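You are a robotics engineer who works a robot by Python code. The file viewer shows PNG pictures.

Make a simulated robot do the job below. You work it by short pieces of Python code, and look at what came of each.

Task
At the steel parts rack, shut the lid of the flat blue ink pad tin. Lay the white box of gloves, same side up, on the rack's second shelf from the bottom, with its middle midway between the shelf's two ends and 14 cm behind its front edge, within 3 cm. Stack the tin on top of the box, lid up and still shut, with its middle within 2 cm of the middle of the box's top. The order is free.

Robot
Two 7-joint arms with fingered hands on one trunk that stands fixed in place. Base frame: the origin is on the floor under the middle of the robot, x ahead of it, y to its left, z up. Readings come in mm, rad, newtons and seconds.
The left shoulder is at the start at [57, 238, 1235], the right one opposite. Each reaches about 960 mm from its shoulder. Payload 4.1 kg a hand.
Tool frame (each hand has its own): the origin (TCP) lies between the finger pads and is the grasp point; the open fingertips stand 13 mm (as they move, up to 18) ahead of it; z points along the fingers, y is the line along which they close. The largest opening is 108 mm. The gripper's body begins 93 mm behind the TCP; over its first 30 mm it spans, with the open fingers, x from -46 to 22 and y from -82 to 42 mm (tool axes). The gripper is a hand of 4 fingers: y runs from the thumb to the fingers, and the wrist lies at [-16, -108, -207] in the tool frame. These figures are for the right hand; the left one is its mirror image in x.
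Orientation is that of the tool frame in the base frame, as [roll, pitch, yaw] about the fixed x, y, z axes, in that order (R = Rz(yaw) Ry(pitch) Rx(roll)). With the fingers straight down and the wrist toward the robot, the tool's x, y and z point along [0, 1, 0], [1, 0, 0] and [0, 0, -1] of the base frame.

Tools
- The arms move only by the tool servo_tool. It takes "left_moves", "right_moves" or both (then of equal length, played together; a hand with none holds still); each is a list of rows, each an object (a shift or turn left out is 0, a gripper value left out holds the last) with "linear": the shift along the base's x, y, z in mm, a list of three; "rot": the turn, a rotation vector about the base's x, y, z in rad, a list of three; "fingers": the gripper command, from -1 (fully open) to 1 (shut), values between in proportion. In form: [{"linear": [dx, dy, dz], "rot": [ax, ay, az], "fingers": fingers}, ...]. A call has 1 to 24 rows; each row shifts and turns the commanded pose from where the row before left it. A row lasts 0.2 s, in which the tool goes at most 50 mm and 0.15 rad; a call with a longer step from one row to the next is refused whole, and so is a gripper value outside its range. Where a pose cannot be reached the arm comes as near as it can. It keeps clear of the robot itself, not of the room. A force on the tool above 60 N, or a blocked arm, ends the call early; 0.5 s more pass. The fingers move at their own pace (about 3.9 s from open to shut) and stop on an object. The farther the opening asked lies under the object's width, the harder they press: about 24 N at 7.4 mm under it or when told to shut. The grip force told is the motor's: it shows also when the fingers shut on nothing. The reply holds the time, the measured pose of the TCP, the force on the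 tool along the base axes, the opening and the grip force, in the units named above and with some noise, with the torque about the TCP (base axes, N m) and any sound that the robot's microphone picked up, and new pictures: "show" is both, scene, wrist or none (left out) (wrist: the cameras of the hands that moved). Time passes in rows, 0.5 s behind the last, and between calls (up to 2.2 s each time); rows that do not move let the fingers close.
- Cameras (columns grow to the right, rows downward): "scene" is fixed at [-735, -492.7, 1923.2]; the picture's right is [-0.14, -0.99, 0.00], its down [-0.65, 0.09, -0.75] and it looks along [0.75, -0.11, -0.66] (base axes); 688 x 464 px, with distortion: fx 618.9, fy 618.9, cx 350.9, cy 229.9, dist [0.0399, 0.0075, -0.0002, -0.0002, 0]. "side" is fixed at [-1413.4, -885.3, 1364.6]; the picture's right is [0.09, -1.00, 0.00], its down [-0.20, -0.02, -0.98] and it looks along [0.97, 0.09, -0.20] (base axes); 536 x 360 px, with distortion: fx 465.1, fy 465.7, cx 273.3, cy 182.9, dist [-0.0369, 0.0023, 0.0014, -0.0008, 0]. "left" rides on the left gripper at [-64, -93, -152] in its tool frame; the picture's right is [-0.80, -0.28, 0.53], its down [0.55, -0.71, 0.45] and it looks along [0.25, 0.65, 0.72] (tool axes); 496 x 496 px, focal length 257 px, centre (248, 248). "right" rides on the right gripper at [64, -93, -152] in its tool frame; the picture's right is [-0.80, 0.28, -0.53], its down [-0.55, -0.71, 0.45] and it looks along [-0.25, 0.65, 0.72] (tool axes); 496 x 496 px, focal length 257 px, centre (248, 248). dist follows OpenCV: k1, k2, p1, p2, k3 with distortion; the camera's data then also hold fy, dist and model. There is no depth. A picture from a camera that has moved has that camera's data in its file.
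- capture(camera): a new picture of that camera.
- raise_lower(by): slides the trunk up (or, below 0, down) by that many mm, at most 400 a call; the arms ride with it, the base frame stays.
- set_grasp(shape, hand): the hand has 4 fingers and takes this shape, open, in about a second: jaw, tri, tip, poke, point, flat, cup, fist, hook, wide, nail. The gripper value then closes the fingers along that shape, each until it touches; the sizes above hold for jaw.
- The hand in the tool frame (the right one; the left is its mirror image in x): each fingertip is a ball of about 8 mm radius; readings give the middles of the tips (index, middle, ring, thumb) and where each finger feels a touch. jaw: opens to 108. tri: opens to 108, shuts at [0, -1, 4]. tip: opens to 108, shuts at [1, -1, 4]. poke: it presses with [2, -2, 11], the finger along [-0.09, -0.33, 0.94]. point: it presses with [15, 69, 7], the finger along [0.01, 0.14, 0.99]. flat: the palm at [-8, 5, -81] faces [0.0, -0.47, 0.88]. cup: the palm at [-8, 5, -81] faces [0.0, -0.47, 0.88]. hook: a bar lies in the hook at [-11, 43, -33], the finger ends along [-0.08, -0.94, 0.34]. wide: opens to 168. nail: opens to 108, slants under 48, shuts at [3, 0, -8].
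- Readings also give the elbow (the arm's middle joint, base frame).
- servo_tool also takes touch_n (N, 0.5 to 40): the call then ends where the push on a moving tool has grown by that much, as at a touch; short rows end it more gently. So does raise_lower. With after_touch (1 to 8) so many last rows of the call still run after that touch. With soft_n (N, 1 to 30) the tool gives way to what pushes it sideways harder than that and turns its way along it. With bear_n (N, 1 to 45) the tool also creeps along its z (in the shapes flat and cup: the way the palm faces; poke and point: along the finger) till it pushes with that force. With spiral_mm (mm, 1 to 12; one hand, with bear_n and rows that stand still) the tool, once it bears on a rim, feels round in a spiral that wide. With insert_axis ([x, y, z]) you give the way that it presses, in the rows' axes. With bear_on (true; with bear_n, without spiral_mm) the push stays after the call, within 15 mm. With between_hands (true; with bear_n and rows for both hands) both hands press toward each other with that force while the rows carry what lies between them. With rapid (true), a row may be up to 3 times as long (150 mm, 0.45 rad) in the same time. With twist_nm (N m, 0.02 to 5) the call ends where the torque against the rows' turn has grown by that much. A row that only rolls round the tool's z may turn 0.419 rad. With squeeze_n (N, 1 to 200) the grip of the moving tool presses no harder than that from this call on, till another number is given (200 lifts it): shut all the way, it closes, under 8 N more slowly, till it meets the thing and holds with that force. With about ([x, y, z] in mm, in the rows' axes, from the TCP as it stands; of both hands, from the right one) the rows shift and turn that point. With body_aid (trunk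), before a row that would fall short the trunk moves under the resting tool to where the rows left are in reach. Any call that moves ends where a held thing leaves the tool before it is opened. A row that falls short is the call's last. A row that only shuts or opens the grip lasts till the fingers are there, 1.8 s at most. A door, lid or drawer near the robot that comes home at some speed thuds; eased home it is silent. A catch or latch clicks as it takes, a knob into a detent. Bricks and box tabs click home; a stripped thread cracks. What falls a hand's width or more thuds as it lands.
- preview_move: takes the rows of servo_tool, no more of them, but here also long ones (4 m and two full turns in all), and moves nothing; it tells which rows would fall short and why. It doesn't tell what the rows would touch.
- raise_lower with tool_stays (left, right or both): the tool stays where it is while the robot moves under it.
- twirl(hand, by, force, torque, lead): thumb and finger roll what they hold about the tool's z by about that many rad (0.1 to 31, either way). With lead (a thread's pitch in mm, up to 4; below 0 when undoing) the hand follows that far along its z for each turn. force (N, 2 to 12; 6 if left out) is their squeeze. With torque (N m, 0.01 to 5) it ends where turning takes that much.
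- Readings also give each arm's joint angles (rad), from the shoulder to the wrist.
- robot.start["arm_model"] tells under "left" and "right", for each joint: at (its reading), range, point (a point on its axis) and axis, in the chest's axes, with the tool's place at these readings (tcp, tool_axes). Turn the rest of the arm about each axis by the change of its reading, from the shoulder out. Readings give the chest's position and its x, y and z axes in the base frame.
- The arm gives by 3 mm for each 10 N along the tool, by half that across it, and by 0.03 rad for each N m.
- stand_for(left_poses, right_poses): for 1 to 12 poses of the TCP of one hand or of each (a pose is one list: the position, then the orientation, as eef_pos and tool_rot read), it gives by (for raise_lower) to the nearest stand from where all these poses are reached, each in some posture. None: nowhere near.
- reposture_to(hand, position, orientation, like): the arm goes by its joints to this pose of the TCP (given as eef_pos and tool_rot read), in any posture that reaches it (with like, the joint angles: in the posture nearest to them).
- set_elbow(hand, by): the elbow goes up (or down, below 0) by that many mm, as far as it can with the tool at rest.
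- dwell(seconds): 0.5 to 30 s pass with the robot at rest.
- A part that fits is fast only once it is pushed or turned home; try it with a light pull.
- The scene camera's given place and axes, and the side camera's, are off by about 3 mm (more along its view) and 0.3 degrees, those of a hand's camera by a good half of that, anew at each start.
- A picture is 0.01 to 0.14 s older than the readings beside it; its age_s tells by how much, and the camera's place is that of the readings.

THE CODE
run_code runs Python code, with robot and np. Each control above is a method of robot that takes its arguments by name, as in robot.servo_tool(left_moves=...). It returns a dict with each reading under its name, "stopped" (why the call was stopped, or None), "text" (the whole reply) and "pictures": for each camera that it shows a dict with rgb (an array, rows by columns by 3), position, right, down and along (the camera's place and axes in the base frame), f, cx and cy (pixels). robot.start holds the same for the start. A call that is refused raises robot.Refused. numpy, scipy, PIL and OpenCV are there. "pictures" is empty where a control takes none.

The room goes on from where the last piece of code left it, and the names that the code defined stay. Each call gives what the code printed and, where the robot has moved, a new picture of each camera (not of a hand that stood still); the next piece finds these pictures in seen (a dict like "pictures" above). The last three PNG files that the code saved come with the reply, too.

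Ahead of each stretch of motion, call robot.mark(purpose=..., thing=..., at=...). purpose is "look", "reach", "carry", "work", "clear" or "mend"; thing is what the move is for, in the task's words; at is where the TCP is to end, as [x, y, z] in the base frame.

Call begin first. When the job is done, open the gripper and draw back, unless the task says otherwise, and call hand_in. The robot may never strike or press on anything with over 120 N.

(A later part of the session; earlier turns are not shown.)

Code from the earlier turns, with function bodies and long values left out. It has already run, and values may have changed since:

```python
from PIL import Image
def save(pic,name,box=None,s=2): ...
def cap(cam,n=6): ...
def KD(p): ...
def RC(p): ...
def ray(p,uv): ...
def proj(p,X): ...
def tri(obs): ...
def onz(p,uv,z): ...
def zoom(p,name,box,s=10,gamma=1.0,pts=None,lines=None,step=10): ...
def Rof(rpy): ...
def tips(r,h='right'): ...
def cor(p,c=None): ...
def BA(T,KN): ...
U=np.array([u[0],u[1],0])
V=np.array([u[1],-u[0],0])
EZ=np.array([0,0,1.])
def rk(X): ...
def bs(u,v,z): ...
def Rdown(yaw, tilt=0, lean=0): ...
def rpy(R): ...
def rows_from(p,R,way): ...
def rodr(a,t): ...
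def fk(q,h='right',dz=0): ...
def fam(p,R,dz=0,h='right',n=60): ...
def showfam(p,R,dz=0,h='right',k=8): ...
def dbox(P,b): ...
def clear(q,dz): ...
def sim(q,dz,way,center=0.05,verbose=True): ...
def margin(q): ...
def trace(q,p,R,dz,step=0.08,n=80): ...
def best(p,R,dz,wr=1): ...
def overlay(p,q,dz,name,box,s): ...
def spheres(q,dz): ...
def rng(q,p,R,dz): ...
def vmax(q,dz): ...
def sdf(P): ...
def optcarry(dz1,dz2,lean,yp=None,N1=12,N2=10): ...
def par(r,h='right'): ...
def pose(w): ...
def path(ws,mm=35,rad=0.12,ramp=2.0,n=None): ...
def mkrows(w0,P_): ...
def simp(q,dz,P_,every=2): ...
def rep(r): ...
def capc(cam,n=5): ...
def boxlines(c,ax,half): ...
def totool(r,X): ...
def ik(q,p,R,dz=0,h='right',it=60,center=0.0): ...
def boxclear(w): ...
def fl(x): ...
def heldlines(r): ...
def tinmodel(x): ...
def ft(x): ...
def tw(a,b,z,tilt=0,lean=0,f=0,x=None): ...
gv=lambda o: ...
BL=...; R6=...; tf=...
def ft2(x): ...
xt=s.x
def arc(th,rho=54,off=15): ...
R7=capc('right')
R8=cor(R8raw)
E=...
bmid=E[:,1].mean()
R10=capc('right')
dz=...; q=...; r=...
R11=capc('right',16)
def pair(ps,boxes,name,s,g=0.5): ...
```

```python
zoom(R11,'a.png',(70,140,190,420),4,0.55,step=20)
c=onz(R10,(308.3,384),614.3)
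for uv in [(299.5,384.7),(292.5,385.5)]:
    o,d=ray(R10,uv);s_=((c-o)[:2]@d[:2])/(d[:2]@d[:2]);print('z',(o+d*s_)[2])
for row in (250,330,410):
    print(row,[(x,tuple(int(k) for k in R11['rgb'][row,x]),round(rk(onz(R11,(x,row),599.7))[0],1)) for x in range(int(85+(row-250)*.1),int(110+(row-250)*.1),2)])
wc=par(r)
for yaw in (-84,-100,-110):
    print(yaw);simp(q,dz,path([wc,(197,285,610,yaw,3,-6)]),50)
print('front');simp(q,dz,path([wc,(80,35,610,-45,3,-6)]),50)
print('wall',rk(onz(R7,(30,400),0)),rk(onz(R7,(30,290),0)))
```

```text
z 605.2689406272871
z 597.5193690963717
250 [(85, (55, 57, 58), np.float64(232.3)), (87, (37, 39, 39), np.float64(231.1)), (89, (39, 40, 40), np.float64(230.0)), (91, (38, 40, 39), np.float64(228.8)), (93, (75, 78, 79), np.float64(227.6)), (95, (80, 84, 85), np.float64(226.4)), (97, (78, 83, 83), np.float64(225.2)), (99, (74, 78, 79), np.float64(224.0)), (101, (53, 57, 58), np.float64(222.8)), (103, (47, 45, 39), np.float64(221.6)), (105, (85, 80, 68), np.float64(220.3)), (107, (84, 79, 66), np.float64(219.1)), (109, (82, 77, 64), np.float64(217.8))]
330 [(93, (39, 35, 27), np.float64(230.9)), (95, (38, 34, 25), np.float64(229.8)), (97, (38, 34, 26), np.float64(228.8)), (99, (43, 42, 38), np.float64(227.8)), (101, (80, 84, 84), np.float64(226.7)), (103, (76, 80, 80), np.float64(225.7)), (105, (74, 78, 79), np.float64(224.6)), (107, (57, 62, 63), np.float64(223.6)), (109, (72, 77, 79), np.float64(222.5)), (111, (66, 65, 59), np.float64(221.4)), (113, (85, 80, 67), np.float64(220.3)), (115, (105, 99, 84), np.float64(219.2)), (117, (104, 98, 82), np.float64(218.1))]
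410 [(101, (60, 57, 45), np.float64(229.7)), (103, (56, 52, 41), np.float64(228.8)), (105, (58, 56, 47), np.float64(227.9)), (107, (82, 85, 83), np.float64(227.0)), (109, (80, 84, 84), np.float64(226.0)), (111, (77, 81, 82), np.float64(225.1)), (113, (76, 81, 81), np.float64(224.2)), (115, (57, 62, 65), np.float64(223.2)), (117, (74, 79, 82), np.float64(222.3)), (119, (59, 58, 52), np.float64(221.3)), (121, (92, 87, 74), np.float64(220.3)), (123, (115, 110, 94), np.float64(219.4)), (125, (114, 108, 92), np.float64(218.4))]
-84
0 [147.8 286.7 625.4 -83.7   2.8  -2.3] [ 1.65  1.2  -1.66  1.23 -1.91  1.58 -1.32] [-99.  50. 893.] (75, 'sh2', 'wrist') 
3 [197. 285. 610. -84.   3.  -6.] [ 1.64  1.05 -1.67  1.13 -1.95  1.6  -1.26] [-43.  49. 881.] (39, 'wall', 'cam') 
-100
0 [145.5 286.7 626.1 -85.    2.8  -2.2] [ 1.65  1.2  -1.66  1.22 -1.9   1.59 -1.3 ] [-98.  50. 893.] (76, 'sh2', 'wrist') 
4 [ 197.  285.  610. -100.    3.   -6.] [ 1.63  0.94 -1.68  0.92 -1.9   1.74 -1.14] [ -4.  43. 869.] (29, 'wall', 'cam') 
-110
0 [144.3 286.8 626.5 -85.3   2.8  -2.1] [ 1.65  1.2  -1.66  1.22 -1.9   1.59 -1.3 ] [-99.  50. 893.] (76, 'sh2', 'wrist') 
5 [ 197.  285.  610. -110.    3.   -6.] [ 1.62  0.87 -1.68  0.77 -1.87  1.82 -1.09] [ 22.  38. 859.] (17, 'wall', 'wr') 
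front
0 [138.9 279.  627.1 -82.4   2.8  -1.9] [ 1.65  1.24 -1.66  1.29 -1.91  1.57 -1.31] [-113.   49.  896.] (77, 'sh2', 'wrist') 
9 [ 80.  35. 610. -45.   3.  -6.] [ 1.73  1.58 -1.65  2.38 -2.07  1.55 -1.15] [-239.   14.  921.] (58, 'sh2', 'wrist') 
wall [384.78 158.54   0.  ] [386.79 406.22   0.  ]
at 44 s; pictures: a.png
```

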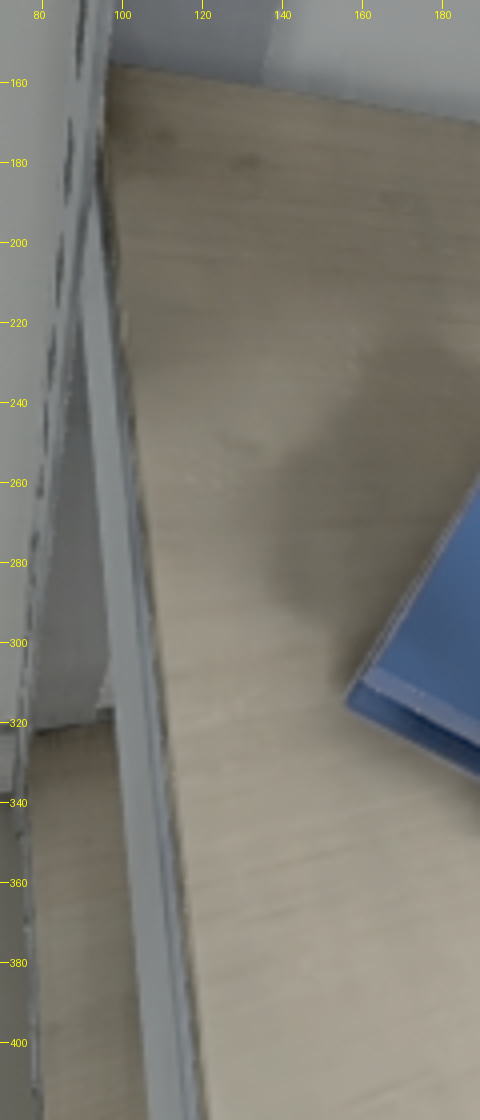

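```python
wc=np.array([141,287,628.2,xt[2]-90,3,-2,1])
WM=[wc,(143,286,613.5,-84,3,-2,1),(160,280,612,-89,3,-2,1),(200,262,612,-101,3,-2,1)]
PM=path(WM,mm=9,rad=0.06);simp(q,dz,PM,4)
robot.mark(purpose='mend',thing='ink pad tin',at=pose(WM[-1])[0].tolist())
r=robot.servo_tool(right_moves=mkrows(wc,PM));q,dz=rep(r);wc=PM[-1];print(rk(tips(r)))
R12=capc('right',8);zoom(R12,'a.png',(100,180,340,460),3.6,0.55,step=20)
zoom(capc('side'),'b.png',(190,205,260,265),14,0.55)
```

```text
0 [141.  287.  626.1 -83.6   3.   -2.    1. ] [ 1.64  1.22 -1.66  1.25 -1.91  1.57 -1.32] [-107.   50.  894.] (76, 'sh2', 'wrist') 
4 [161.  279.6 612.  -89.3   3.   -2.    1. ] [ 1.63  1.14 -1.66  1.18 -1.89  1.62 -1.22] [-77.  52. 885.] (61, 'sh2', 'wrist') 
8 [192.4 265.9 612.  -98.7   3.   -2.    1. ] [ 1.63  1.02 -1.65  1.05 -1.85  1.73 -1.11] [-31.  48. 877.] (43, 'wall', 'cam') 
10 [ 200.  262.  612. -101.    3.   -2.    1.] [ 1.63  0.99 -1.65  1.01 -1.84  1.76 -1.08] [-19.  46. 875.] (35, 'wall', 'cam') 
t 47.1 stopped None par [ 200.3  258.9  611.2 -100.8    2.7   -1.8] F [0.1, 0.7, 1.9] T [0.1, -0.03, 0.01] w 67.5 11.7
  q [ 1.64  0.99 -1.65  1.01 -1.84  1.76 -1.09] elb [-21.  43. 876.] dz -461 (36, 'wall', 'cam') tips [[8.6, 42.2, 3.7], [-8.6, 41.9, 4.0], [-27.4, 42.2, 0.4], [-4.3, -40.6, 3.5]]
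   right_touch : [[8.9, 37.6, 4.0], [-8.8, 36.4, 3.7], [-27.4, 36.4, 0.7], [-4.4, -34.6, 4.5]]
   right joints allow a turn about the tool's z of : [0.698, -1.745]
[[170.25 289.95 609.2 ]
 [160.8  275.61 608.08]
 [149.95 260.07 610.8 ]
 [231.37 232.69 606.26]]
at 47 s; pictures: scene, right, side, a.png, b.png
```

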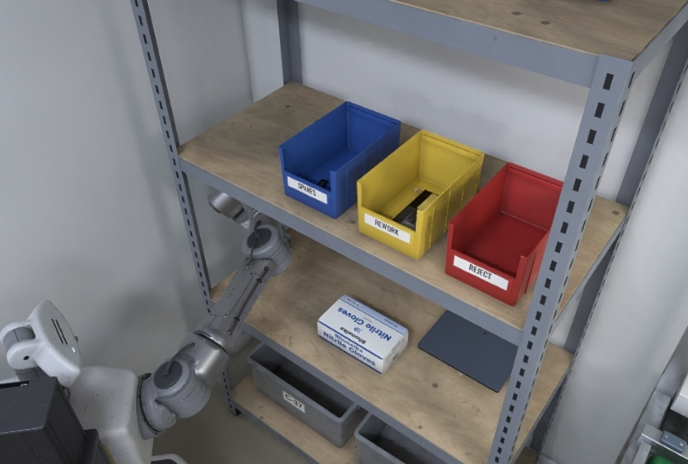

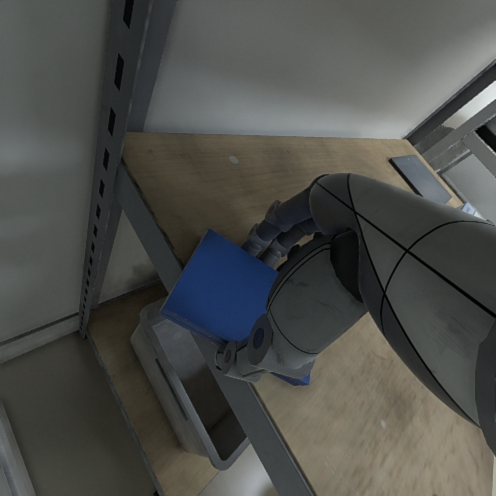

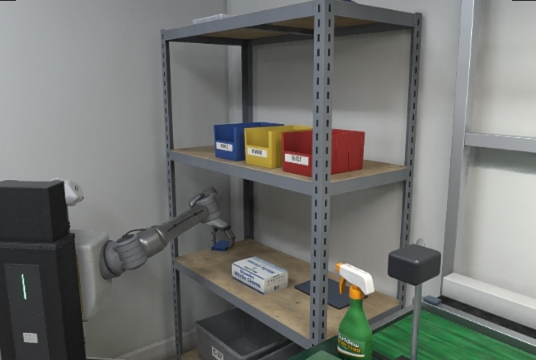

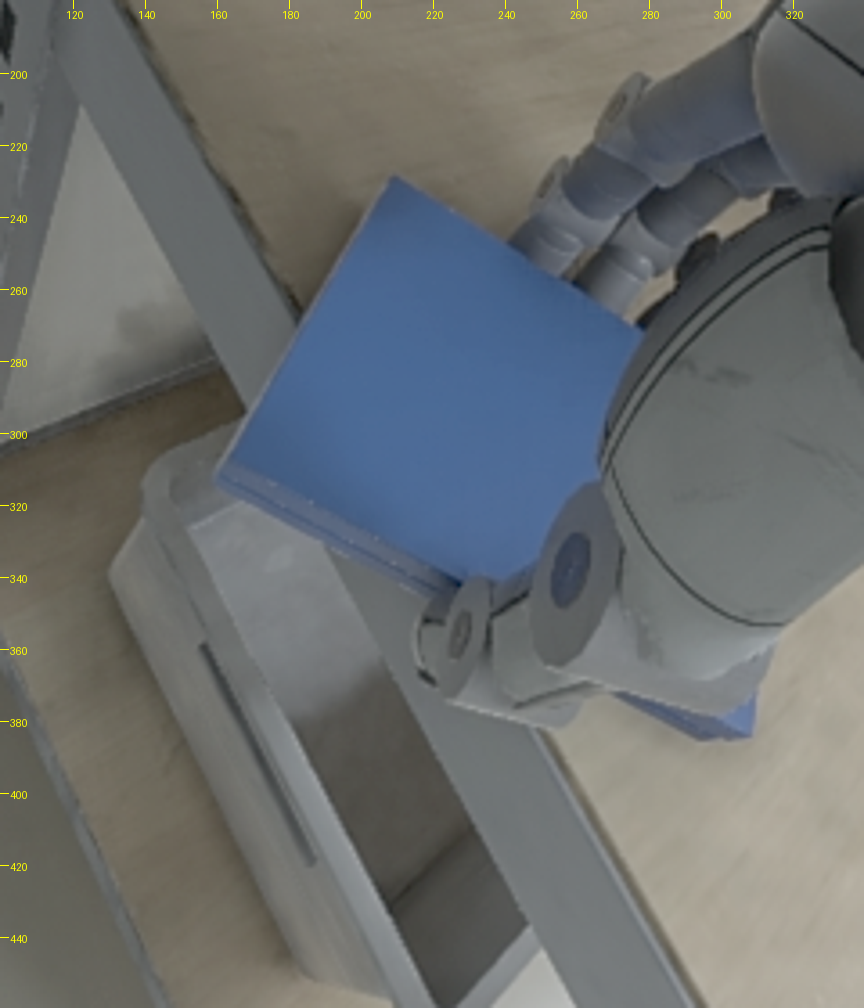

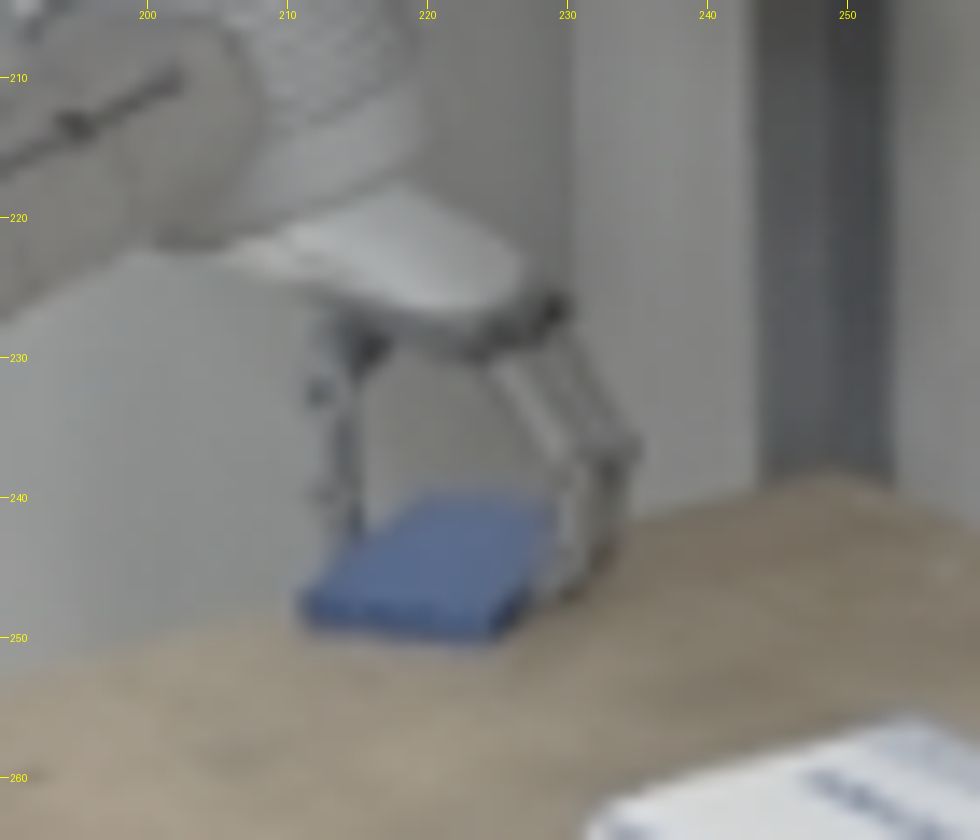

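```python
edge=rk([onz(R12,uv,599.5) for uv in [(246,382),(289,459),(181,268)]]);print(edge)
tc=(onz(R12,(208.7,228),614.3)+onz(R12,(308.5,384.3),614.3))/2;print('tin centre',rk(tc))
if edge[:,0].mean()-rk(tc)[0]>20 and edge[:,0].mean()<225.5:
    P_=np.array([(200,262,612,-101,3,-2,gv(77)),(200.5,261.5,611,-101,3.7,-4.5,gv(77)),(200.5,261.5,610,-101,4.3,-6.6,gv(77))])
    r=robot.servo_tool(right_moves=mkrows(wc,P_));q,dz=rep(r);wc=P_[-1];print(rk(tips(r)))
    if r['stopped'] is None and np.linalg.norm(r['right_contact_force'])<3:
        r=robot.servo_tool(right_moves=[{'fingers':1}],squeeze_n=12);q,dz=rep(r);print(rk(tips(r)));wc[6]=1
        rt=r
    R13=capc('right',8);zoom(R13,'a.png',(100,180,340,460),3.6,0.55,step=20)
```

```text
[[224.31 214.01 599.5 ]
 [224.78 163.45 599.5 ]
 [224.42 302.75 599.5 ]]
tin centre [194.   254.68 614.3 ]
t 48.9 stopped None par [ 200.6  260.7  609.  -100.8    4.    -6.6] F [0.1, 0.7, 0.5] T [0.01, 0.02, -0.01] w 76.0 0.0
  q [ 1.64  0.96 -1.68  1.03 -1.89  1.78 -1.04] elb [-13.  43. 878.] dz -461 (27, 'wall', 'cam') tips [[9.0, 46.9, 3.7], [-8.5, 46.4, 3.5], [-26.9, 45.7, -0.4], [-5.3, -45.6, 3.1]]
   right joints allow a turn about the tool's z of : [0.873, -1.92]
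[[166.8  294.51 611.3 ]
 [157.37 279.79 610.24]
 [147.8  263.78 612.75]
 [235.05 231.4  600.36]]
t 50.2 stopped None par [ 200.3  260.8  609.2 -100.8    4.    -6.5] F [0.1, 0.0, -0.4] T [-0.01, 0.0, 0.0] w 65.6 11.9
  q [ 1.64  0.96 -1.68  1.03 -1.89  1.78 -1.04] elb [-13.  43. 878.] dz -461 (27, 'wall', 'cam') tips [[9.2, 41.4, 4.3], [-8.6, 42.2, 4.3], [-28.3, 41.9, 0.3], [-4.6, -42.4, 2.9]]
   left_mean force : [0.27, -0.23, 0.02]
   right_mean force : [0.09, -0.02, -0.21]
   right_touch : [[8.9, 36.9, 2.5], [-9.1, 36.2, 4.1], [-28.0, 36.3, -0.3], [-4.2, -37.3, 3.0]]
   right joints allow a turn about the tool's z of : [0.873, -1.92]
[[171.13 291.84 610.21]
 [160.45 277.63 609.07]
 [149.82 260.76 611.65]
 [232.55 233.85 601.26]]
at 50 s; pictures: scene, right, side, a.png
```

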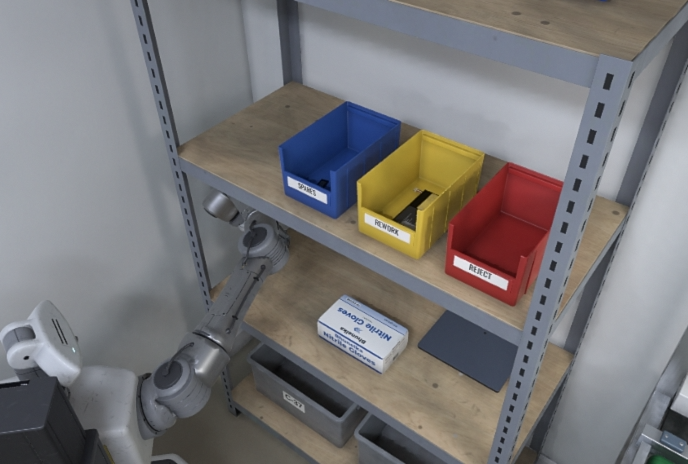

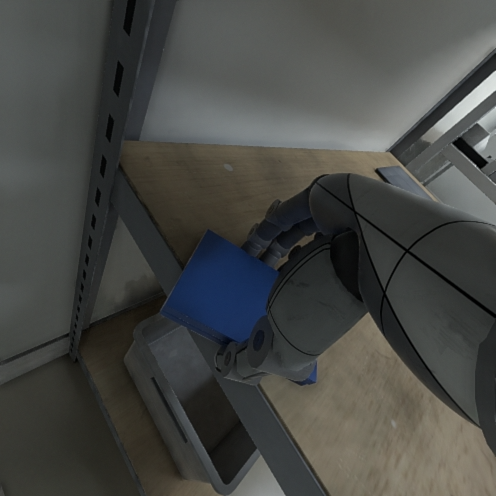

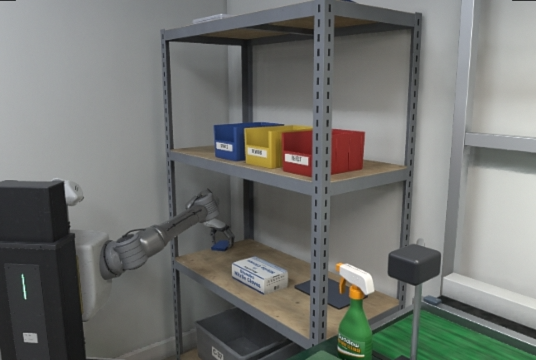

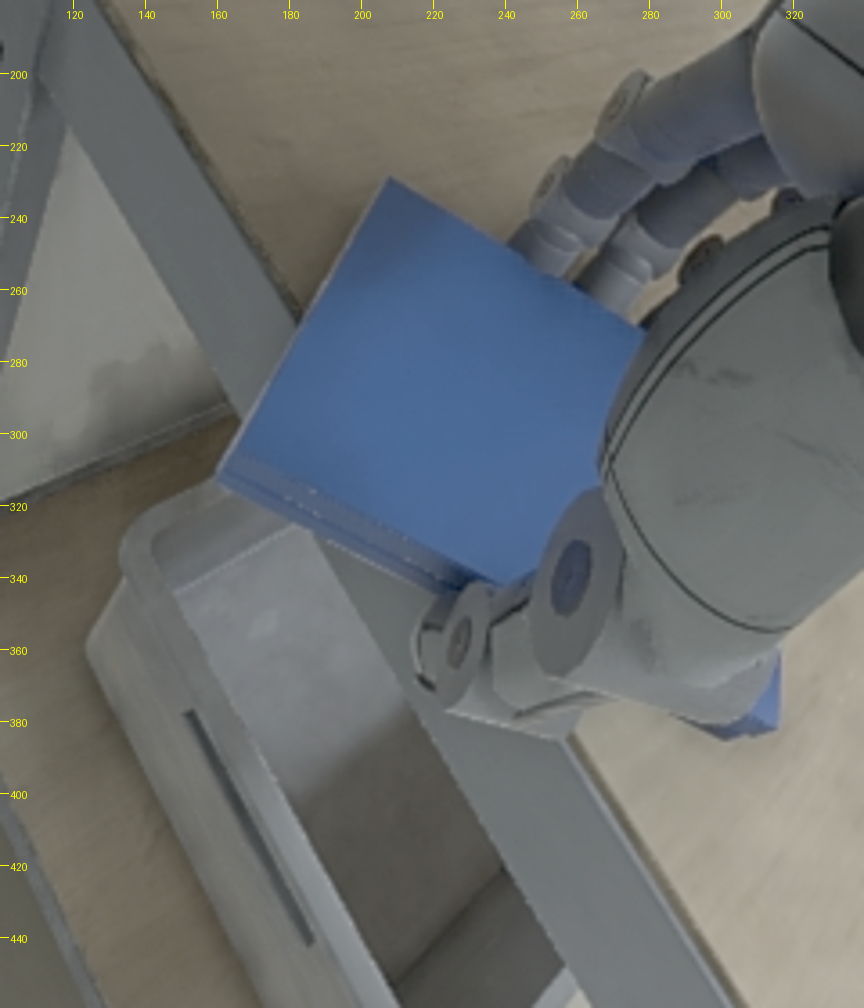

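```python
robot.mark(purpose='carry',thing='ink pad tin',at=bs(-236,140,676).tolist())
r=robot.servo_tool(right_moves=[{'linear':[0,0,d]} for d in (4,6,6)]);q,dz=rep(r);wc=wc.copy();wc[2]+=16
R14=capc('right',8)
pair([R13,R14],[(145,215,330,400)]*2,'a.png',4)
zoom(capc('side'),'b.png',(190,205,260,265),14,0.55)
```

```text
t 51.3 stopped None par [ 201.5  260.3  627.4 -100.9    4.    -6.4] F [-0.8, -0.2, -1.0] T [-0.01, 0.0, -0.01] w 67.3 12.1
  q [ 1.67  0.97 -1.68  1.03 -1.89  1.8  -1.06] elb [-12.  41. 881.] dz -461 (26, 'wall', 'cam') tips [[9.2, 41.4, 4.3], [-9.7, 41.9, 3.6], [-28.3, 41.9, 0.3], [-4.6, -42.4, 2.9]]
   right_touch : [[9.2, 35.8, 4.1], [-8.7, 35.7, 4.1], [-28.2, 36.6, -0.1], [-3.8, -35.9, 3.9]]
   right joints allow a turn about the tool's z of : [0.873, -1.92]
at 51 s; pictures: scene, right, side, a.png, b.png
```

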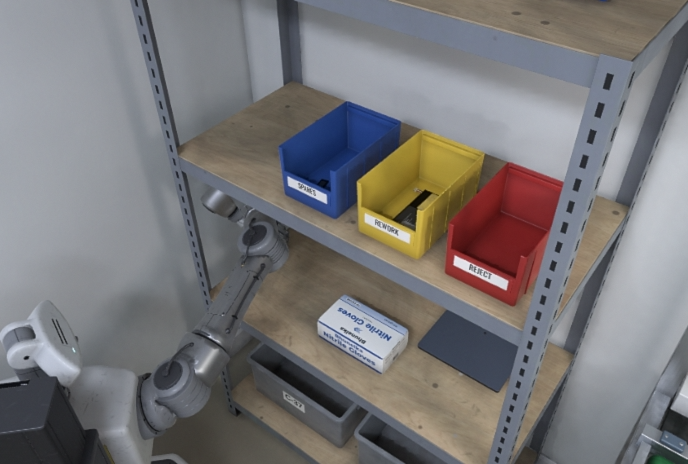

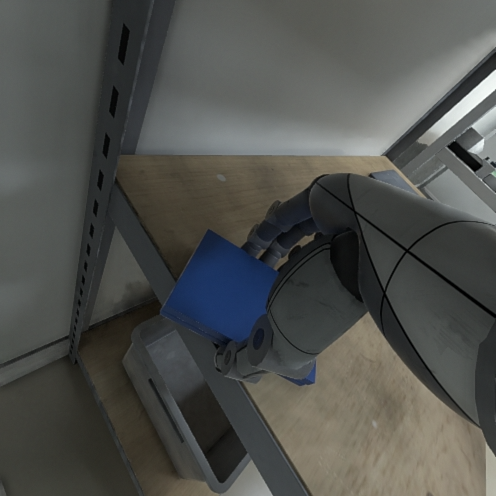

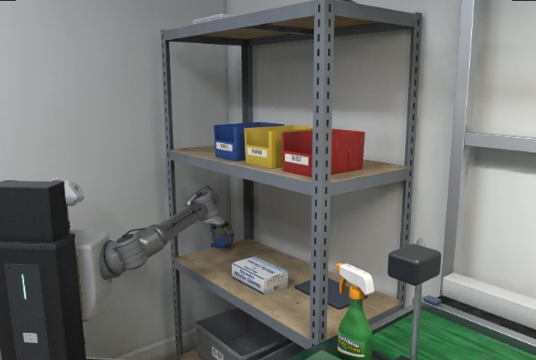

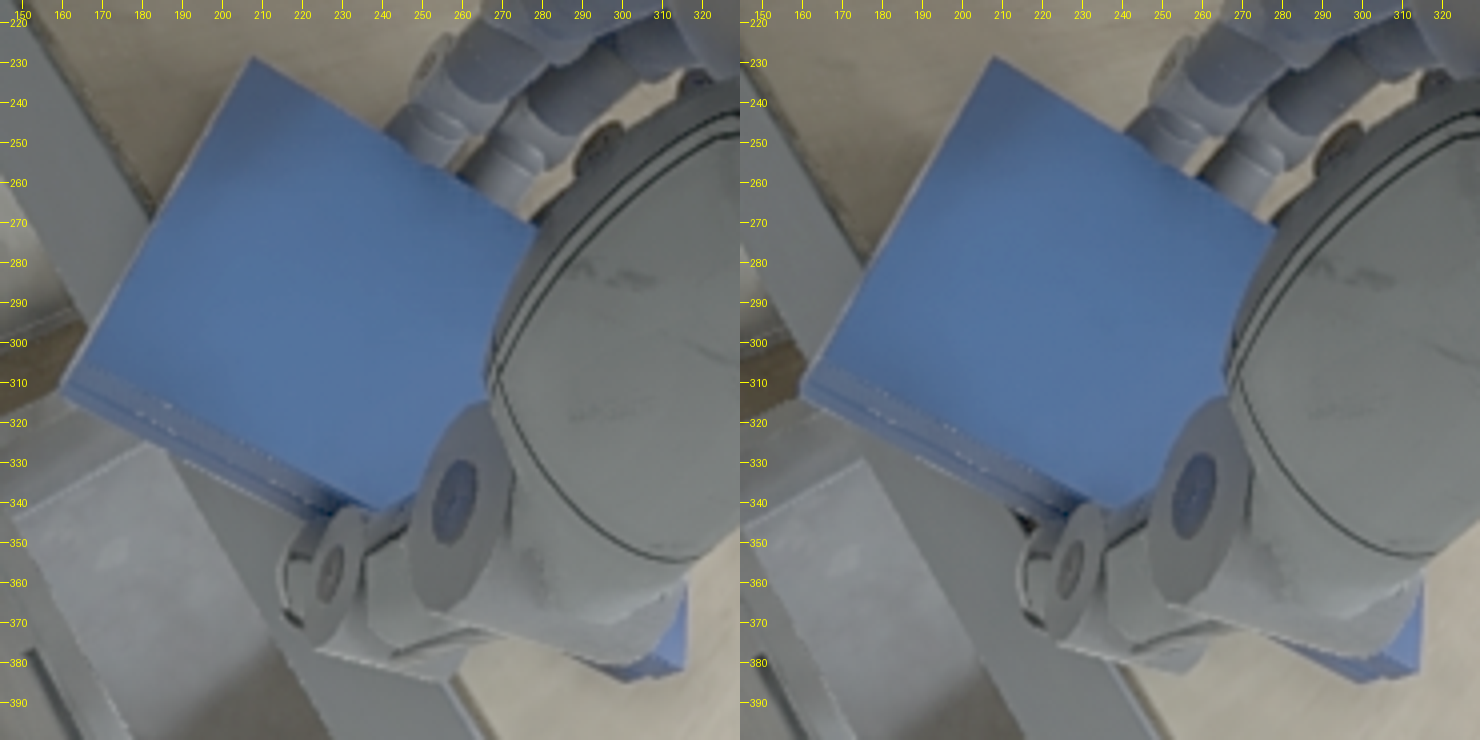

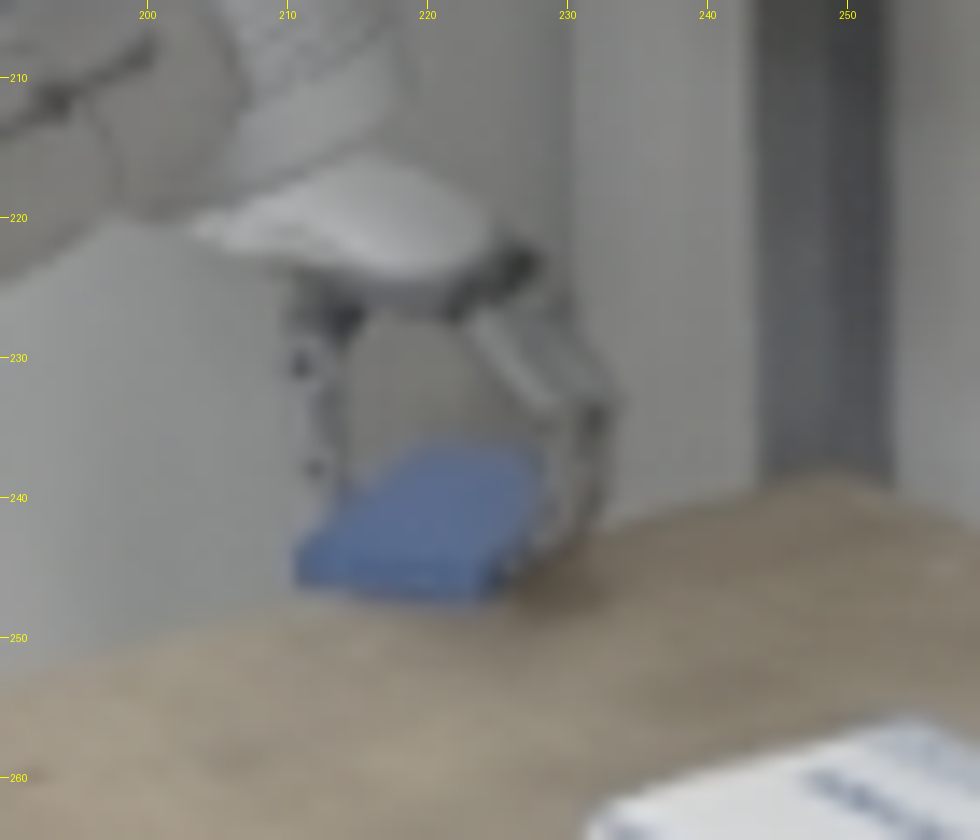

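```python
tl=totool(rt,(onz(R13,(207.7,228.2),614.3)+onz(R13,(315.5,382.2),614.3))/2-[0,0,7]);print(tl)
Rp=Rdown(-45.1,4.2,-2.4);pc=rk(bs(-245,139,672)-Rp@tl);print(pc)
WS=[wc,(150,245,668,-94,4.2,-6,1),(-60,180,706,-65,4.2,-4.5,1),(pc[0]+25,pc[1]+5,702,-47,4.2,-2.8,1),(pc[0],pc[1],684,-45.1,4.2,-2.4,1)]
PS=path(WS,mm=28,ramp=2.5);simp(q,dz,PS,4);rows=mkrows(wc,PS);pv=robot.preview_move(right_moves=rows);print(pv['text'])
if 'every row' in pv['text']:
    robot.mark(purpose='carry',thing='ink pad tin',at=bs(*pc).tolist())
    r=robot.servo_tool(right_moves=rows);q,dz=rep(r);wc=PS[-1]
    if r['stopped'] is None and 62<r['right_grip_width']<72:
        r=robot.servo_tool(right_moves=[{'linear':[0,0,-2]}]*7,touch_n=2.5);q,dz=rep(r)
    R15=capc('right',6);zoom(R15,'a.png',(20,120,420,480),2.6,0.7,step=20)
    zoom(capc('side'),'b.png',(225,230,300,300),13,0.7)
```

```text
[-9.31  0.93  1.37]
[-235.81  138.    674.01]
0 [ 196.8  260.3  629.8 -100.5    4.3   -6.6    1. ] [ 1.67  0.98 -1.68  1.05 -1.89  1.8  -1.05] [-17.  43. 886.] (30, 'wall', 'cam') 
4 [118.  234.7 678.6 -89.5   4.2  -5.7   1. ] [ 1.76  1.29 -1.68  1.46 -1.91  1.77 -1.13] [-131.   39.  926.] (35, 'postL', 'wr') 
8 [ 16.4 202.3 700.6 -75.2   4.2  -5.1   1. ] [ 1.82  1.67 -1.67  1.82 -1.95  1.66 -1.35] [-267.   -3.  930.] (59, 'sh3', 'elbow') 
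12 [-88.1 172.5 705.9 -61.4   4.2  -4.2   1. ] [ 1.85  2.06 -1.65  2.02 -1.94  1.47 -1.74] [-387.  -89.  898.] (73, 'sh3', 'fore') 
16 [-194.   146.7  703.1  -48.6    4.2   -3.     1. ] [ 1.86  2.42 -1.67  2.01 -1.8   1.26 -2.29] [-458. -197.  850.] (88, 'sh3', 'fore') 
19 [-235.8  138.   684.   -45.1    4.2   -2.4    1. ] [ 1.86  2.54 -1.72  1.97 -1.74  1.17 -2.5 ] [-472. -235.  831.] (113, 'sh3', 'fore') 
every row is in reach
right fingertips at the last pose, as now bent (base frame): [[355.0, -677.0, 683.0], [342.0, -691.0, 682.0], [329.0, -703.0, 685.0], [287.0, -627.0, 680.0]]
t 56.6 stopped None par [-236.   136.4  685.5  -45.4    4.1   -2.4] F [0.8, -0.1, -0.6] T [0.03, -0.01, 0.01] w 67.2 12.4
  q [ 1.89  2.54 -1.73  1.98 -1.76  1.2  -2.49] elb [-473. -232.  825.] dz -458 (110, 'sh3', 'fore') tips [[9.2, 41.4, 4.3], [-8.4, 41.5, 4.3], [-27.1, 42.1, -0.4], [-4.6, -42.4, 2.9]]
   right_touch : [[9.8, 35.4, 3.3], [-9.3, 35.9, 4.3], [-27.2, 36.2, 0.4], [-3.9, -35.9, 2.9]]
   right joints allow a turn about the tool's z of : [5.411, -0.349]
t 58.2 stopped stopped in row 6 (right hand): the force on the tool changed by as much as was asked; the commanded pose now lies on the row's line, as far along as the tool got par [-234.8  137.7  678.6  -45.4    4.1   -2.2] F [-1.2, -0.8, 1.1] T [0.04, 0.02, 0.01] w 67.2 12.0
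  q [ 1.88  2.54 -1.74  1.98 -1.76  1.18 -2.48] elb [-470. -234.  830.] dz -458 (116, 'sh3', 'fore') tips [[8.5, 41.3, 4.3], [-9.1, 40.3, 3.6], [-27.1, 42.1, -0.4], [-4.6, -42.4, 2.9]]
   right_touch : [[9.2, 35.7, 4.4], [-9.8, 36.3, 3.9], [-27.0, 35.5, -0.1], [-4.4, -37.2, 3.6]]
   right joints allow a turn about the tool's z of : [5.585, -0.349]
   stopped in row 6 (right hand) : the force on the tool changed by as much as was asked; the commanded pose now lies on the row's line, as far along as the tool got
at 58 s; pictures: scene, right, side, a.png, b.png
```

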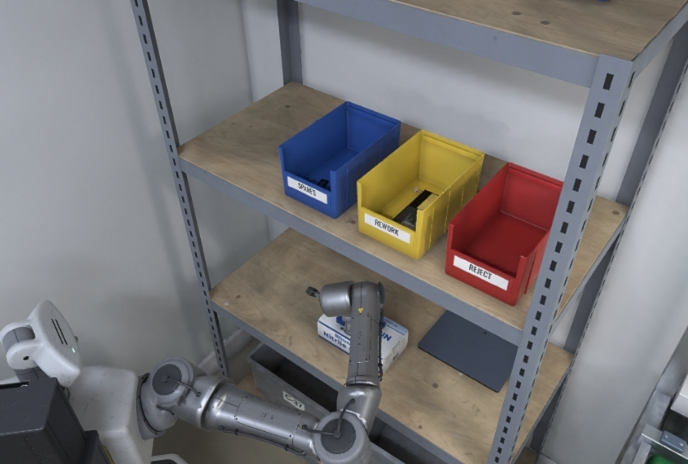

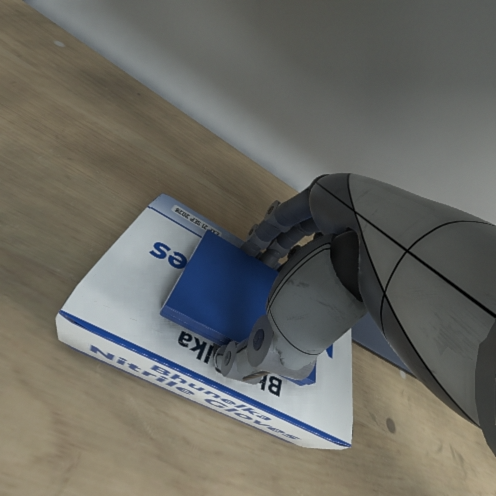

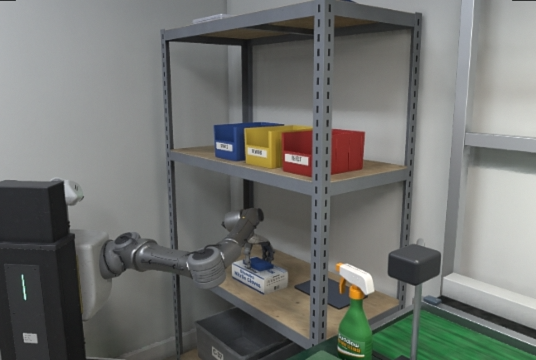

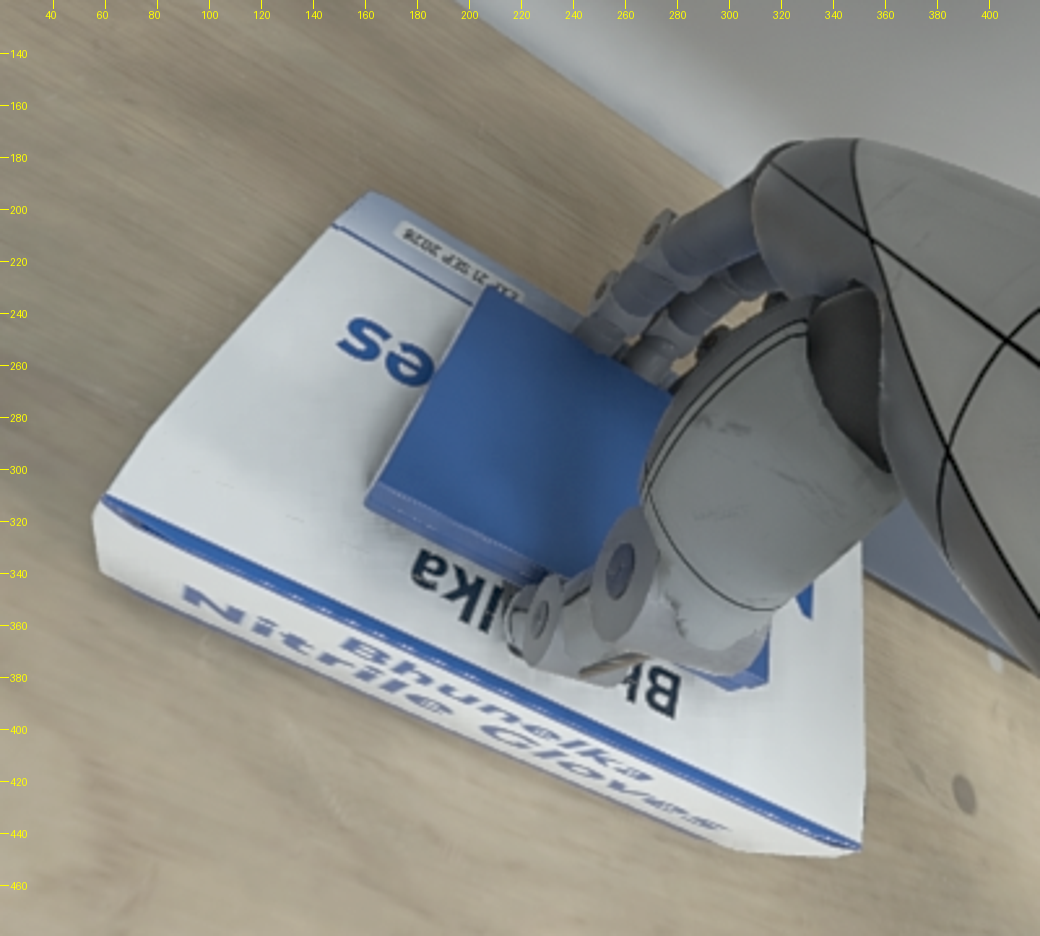

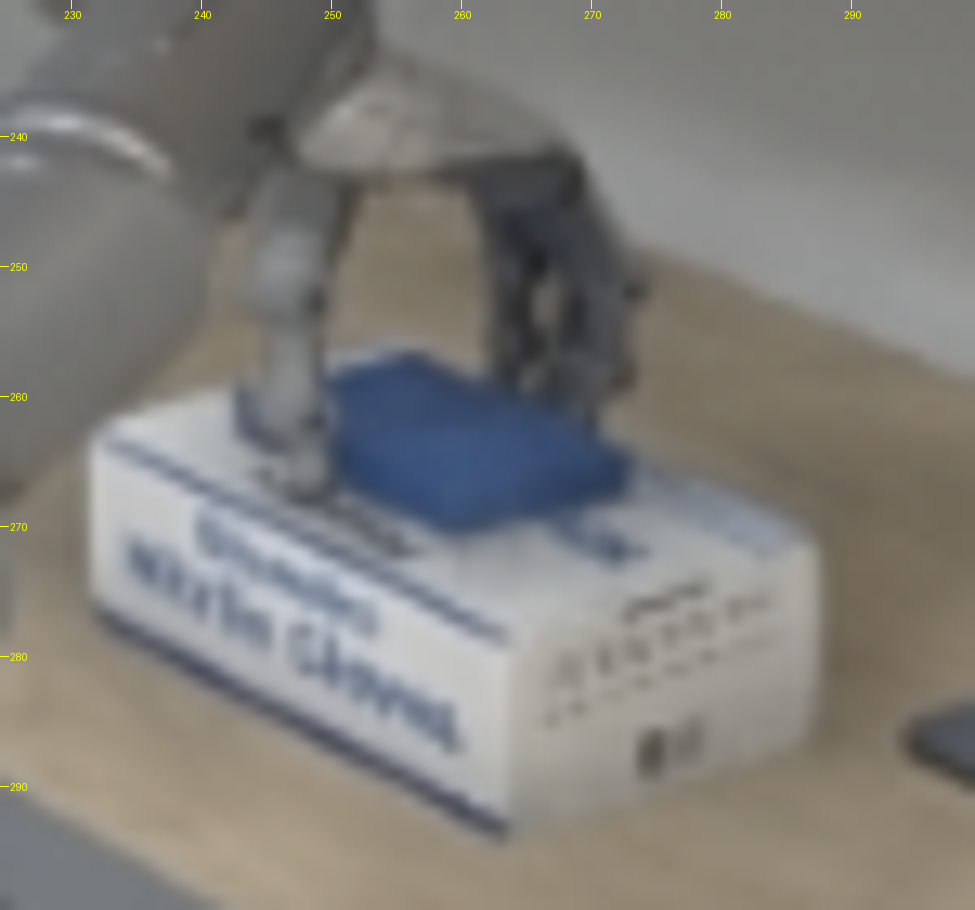

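```python
wc=np.r_[par(r)[:3],-45.1,4.2,-2.4,gv(92)]
WR=[wc,(wc[0]+1,wc[1],712,-45.1,3,0,gv(100)),(-150,20,740,-45.1,0,8,gv(108)),(-95,-110,775,-45.1,0,10,gv(108))]
PR=path(WR,mm=30);simp(q,dz,PR,2);rows=mkrows(wc,PR);pv=robot.preview_move(right_moves=rows);print(pv['text'])
if 'every row' in pv['text']:
    robot.mark(purpose='clear',thing='ink pad tin',at=pose(WR[-1])[0].tolist())
    r=robot.servo_tool(right_moves=[{'fingers':gv(92)}]);q,dz=rep(r)
    if r['right_grip_width']>85:
        r=robot.servo_tool(right_moves=rows);q,dz=rep(r)
R16=capc('right',8);S5=capc('scene',8);D6=capc('side',8)
TL=boxlines(bs(-244.5,140,672.5),[V,U,EZ],[35.2,53.7,7.3])
zoom(S5,'a.png',(300,280,425,385),8,0.8,lines=BL+TL)
zoom(D6,'b.png',(222,240,300,300),13,0.7,lines=BL+TL)
zoom(R16,'c.png',(150,100,400,350),4,0.7,step=20)
```

```text
0 [-234.7  137.7  686.1  -45.1    4.    -1.9   -0.1] [ 1.88  2.53 -1.73  1.97 -1.74  1.19 -2.5 ] [-471. -231.  831.] (111, 'sh3', 'fore') 
2 [-219.4  120.8  723.9  -45.1    1.8    2.8   -0.2] [ 1.85  2.46 -1.59  1.95 -1.67  1.38 -2.49] [-463. -210.  850.] (64, 'sh3', 'fore') 
4 [-184.1   73.2  731.7  -45.1    0.6    5.9   -0.3] [ 1.84  2.43 -1.51  2.08 -1.63  1.51 -2.35] [-459. -203.  859.] (49, 'sh3', 'fore') 
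6 [-151.9   23.4  739.2  -45.1    0.     7.9   -0.3] [ 1.84  2.4  -1.42  2.21 -1.56  1.62 -2.2 ] [-455. -193.  865.] (38, 'sh3', 'fore') 
8 [-125.8  -28.8  752.6  -45.1    0.     9.1   -0.3] [ 1.86  2.35 -1.32  2.32 -1.46  1.73 -2.04] [-448. -179.  871.] (42, 'sh3', 'fore') 
10 [-104.   -82.5  767.3  -45.1    0.     9.9   -0.3] [ 1.9   2.27 -1.19  2.42 -1.32  1.84 -1.84] [-435. -154.  883.] (67, 'sh3', 'fore') 
12 [ -95.  -110.   775.   -45.1    0.    10.    -0.3] [ 1.92  2.21 -1.12  2.46 -1.23  1.89 -1.72] [-423. -138.  892.] (86, 'sh3', 'fore') 
every row is in reach
right fingertips at the last pose, as now bent (base frame): [[278.0, -401.0, 763.0], [265.0, -414.0, 764.0], [254.0, -428.0, 768.0], [211.0, -353.0, 779.0]]
t 59.9 stopped None par [-234.6  137.8  678.5  -45.5    4.1   -2.4] F [0.4, -0.1, 0.4] T [0.01, 0.03, -0.03] w 93.7 0.0
  q [ 1.88  2.54 -1.74  1.98 -1.76  1.18 -2.48] elb [-469. -239.  826.] dz -458 (116, 'sh3', 'fore') tips [[7.6, 54.2, 4.7], [-9.3, 53.0, 4.8], [-27.2, 53.8, 0.8], [-6.1, -54.6, 2.8]]
   left_mean force : [0.01, -0.07, 0.09]
   right_mean force : [-0.04, -0.19, 0.48]
   right joints allow a turn about the tool's z of : [5.585, -0.349]
t 62.8 stopped None par [ -92.1 -111.   775.4  -45.3   -0.3    9.8] F [0.0, -1.0, 0.4] T [0.0, 0.0, 0.05] w 108.7 0.0
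  q [ 1.77  2.21 -0.99  2.45 -1.22  1.85 -1.72] elb [-422. -145.  905.] dz -458 (87, 'sh3', 'fore') tips [[8.7, 60.2, 4.2], [-10.7, 62.7, 3.6], [-28.6, 62.1, 0.8], [-7.5, -61.3, 1.9]]
   right joints allow a turn about the tool's z of : [0.349, -1.047]
at 63 s; pictures: scene, right, side, a.png, b.png, c.png
```

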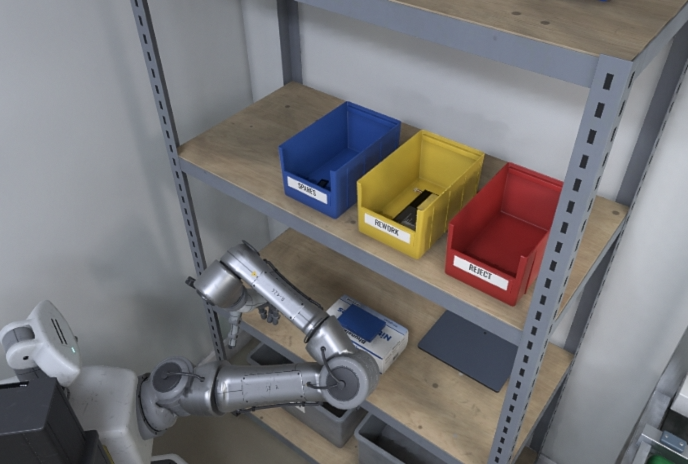

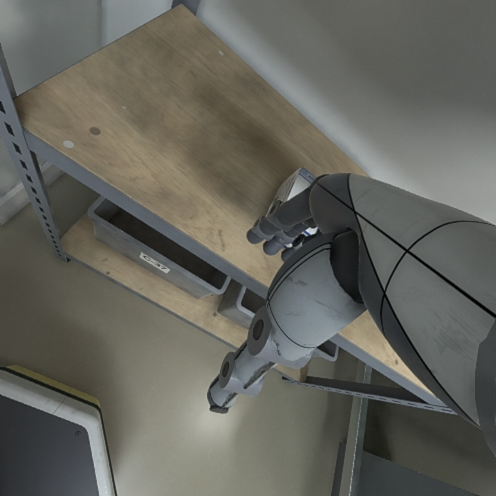

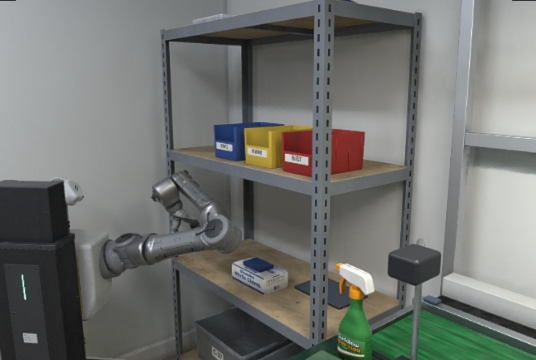

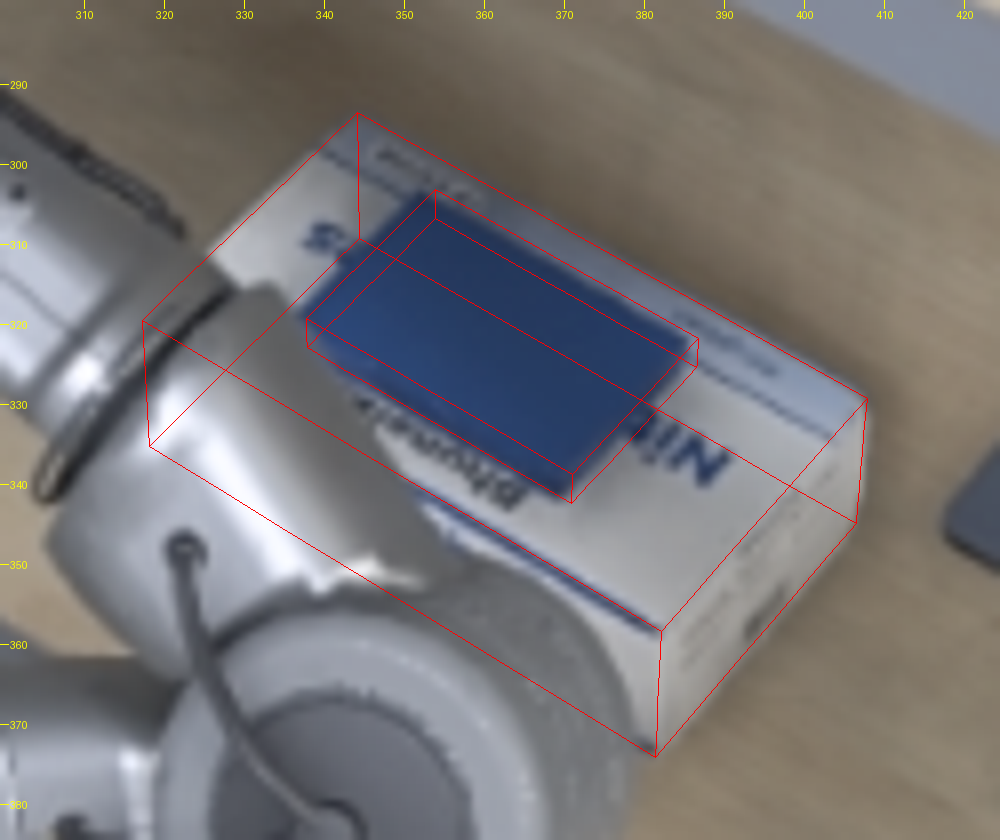

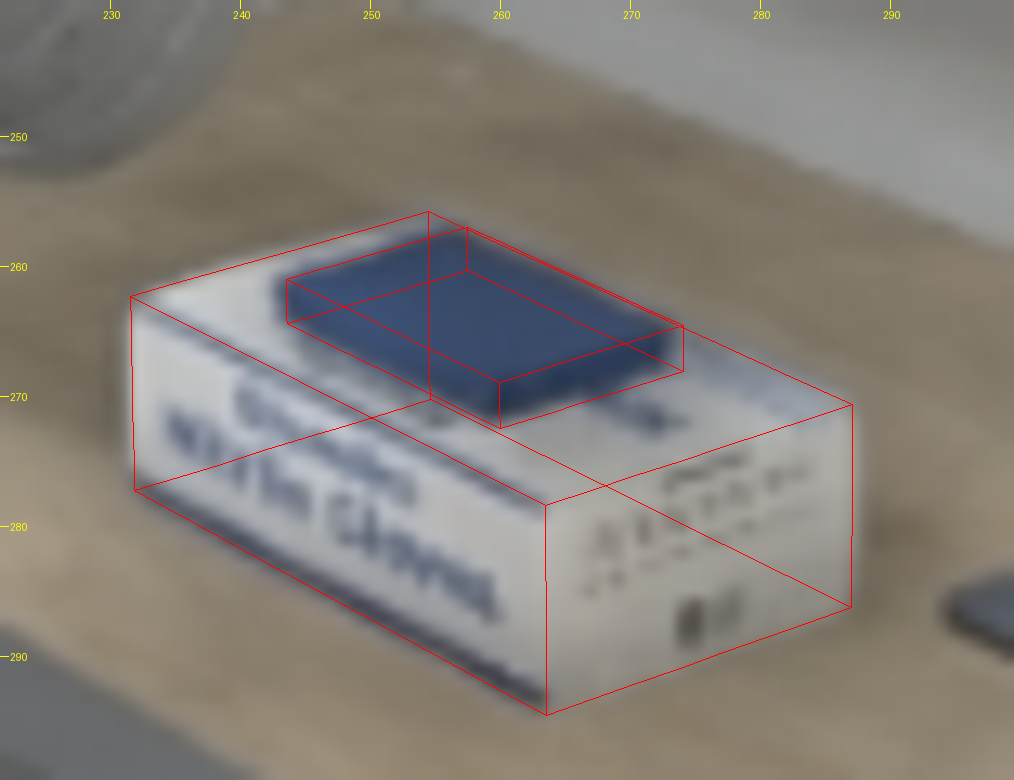

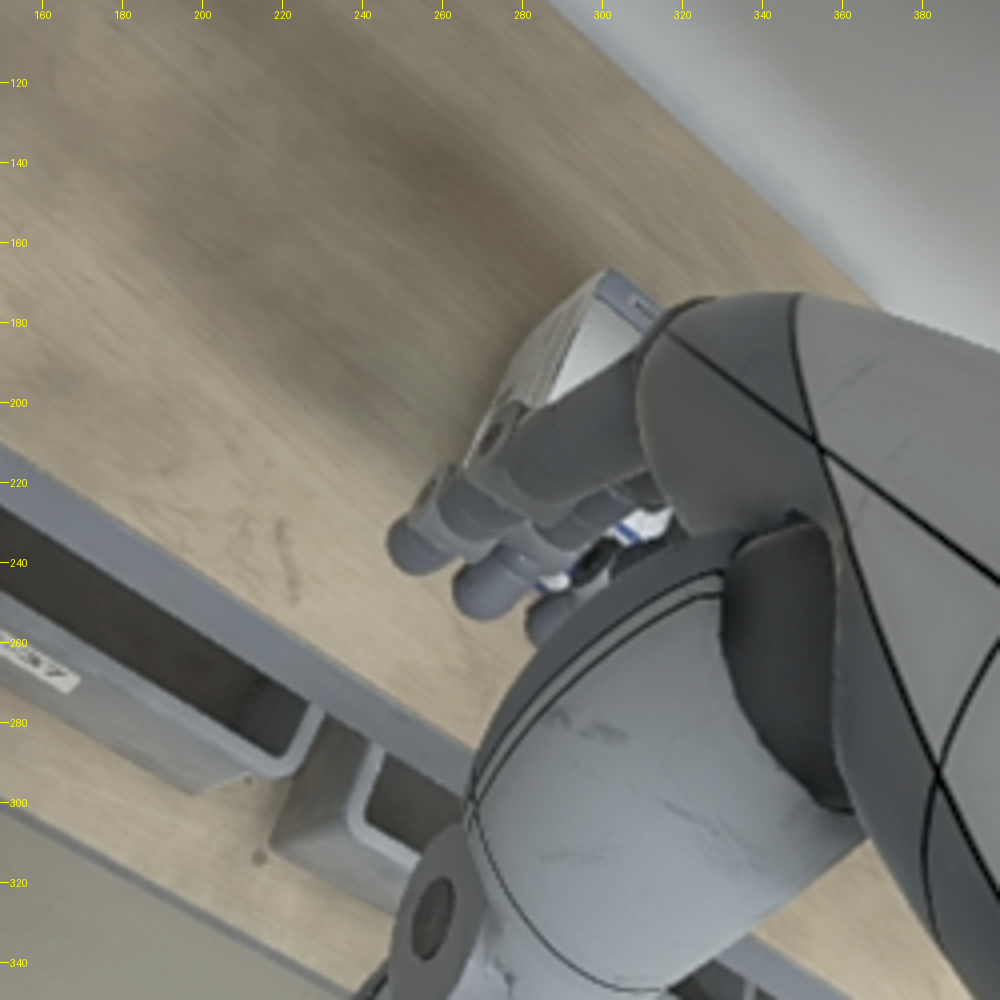

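Request:
hand_in()

```text
Handed in.
```

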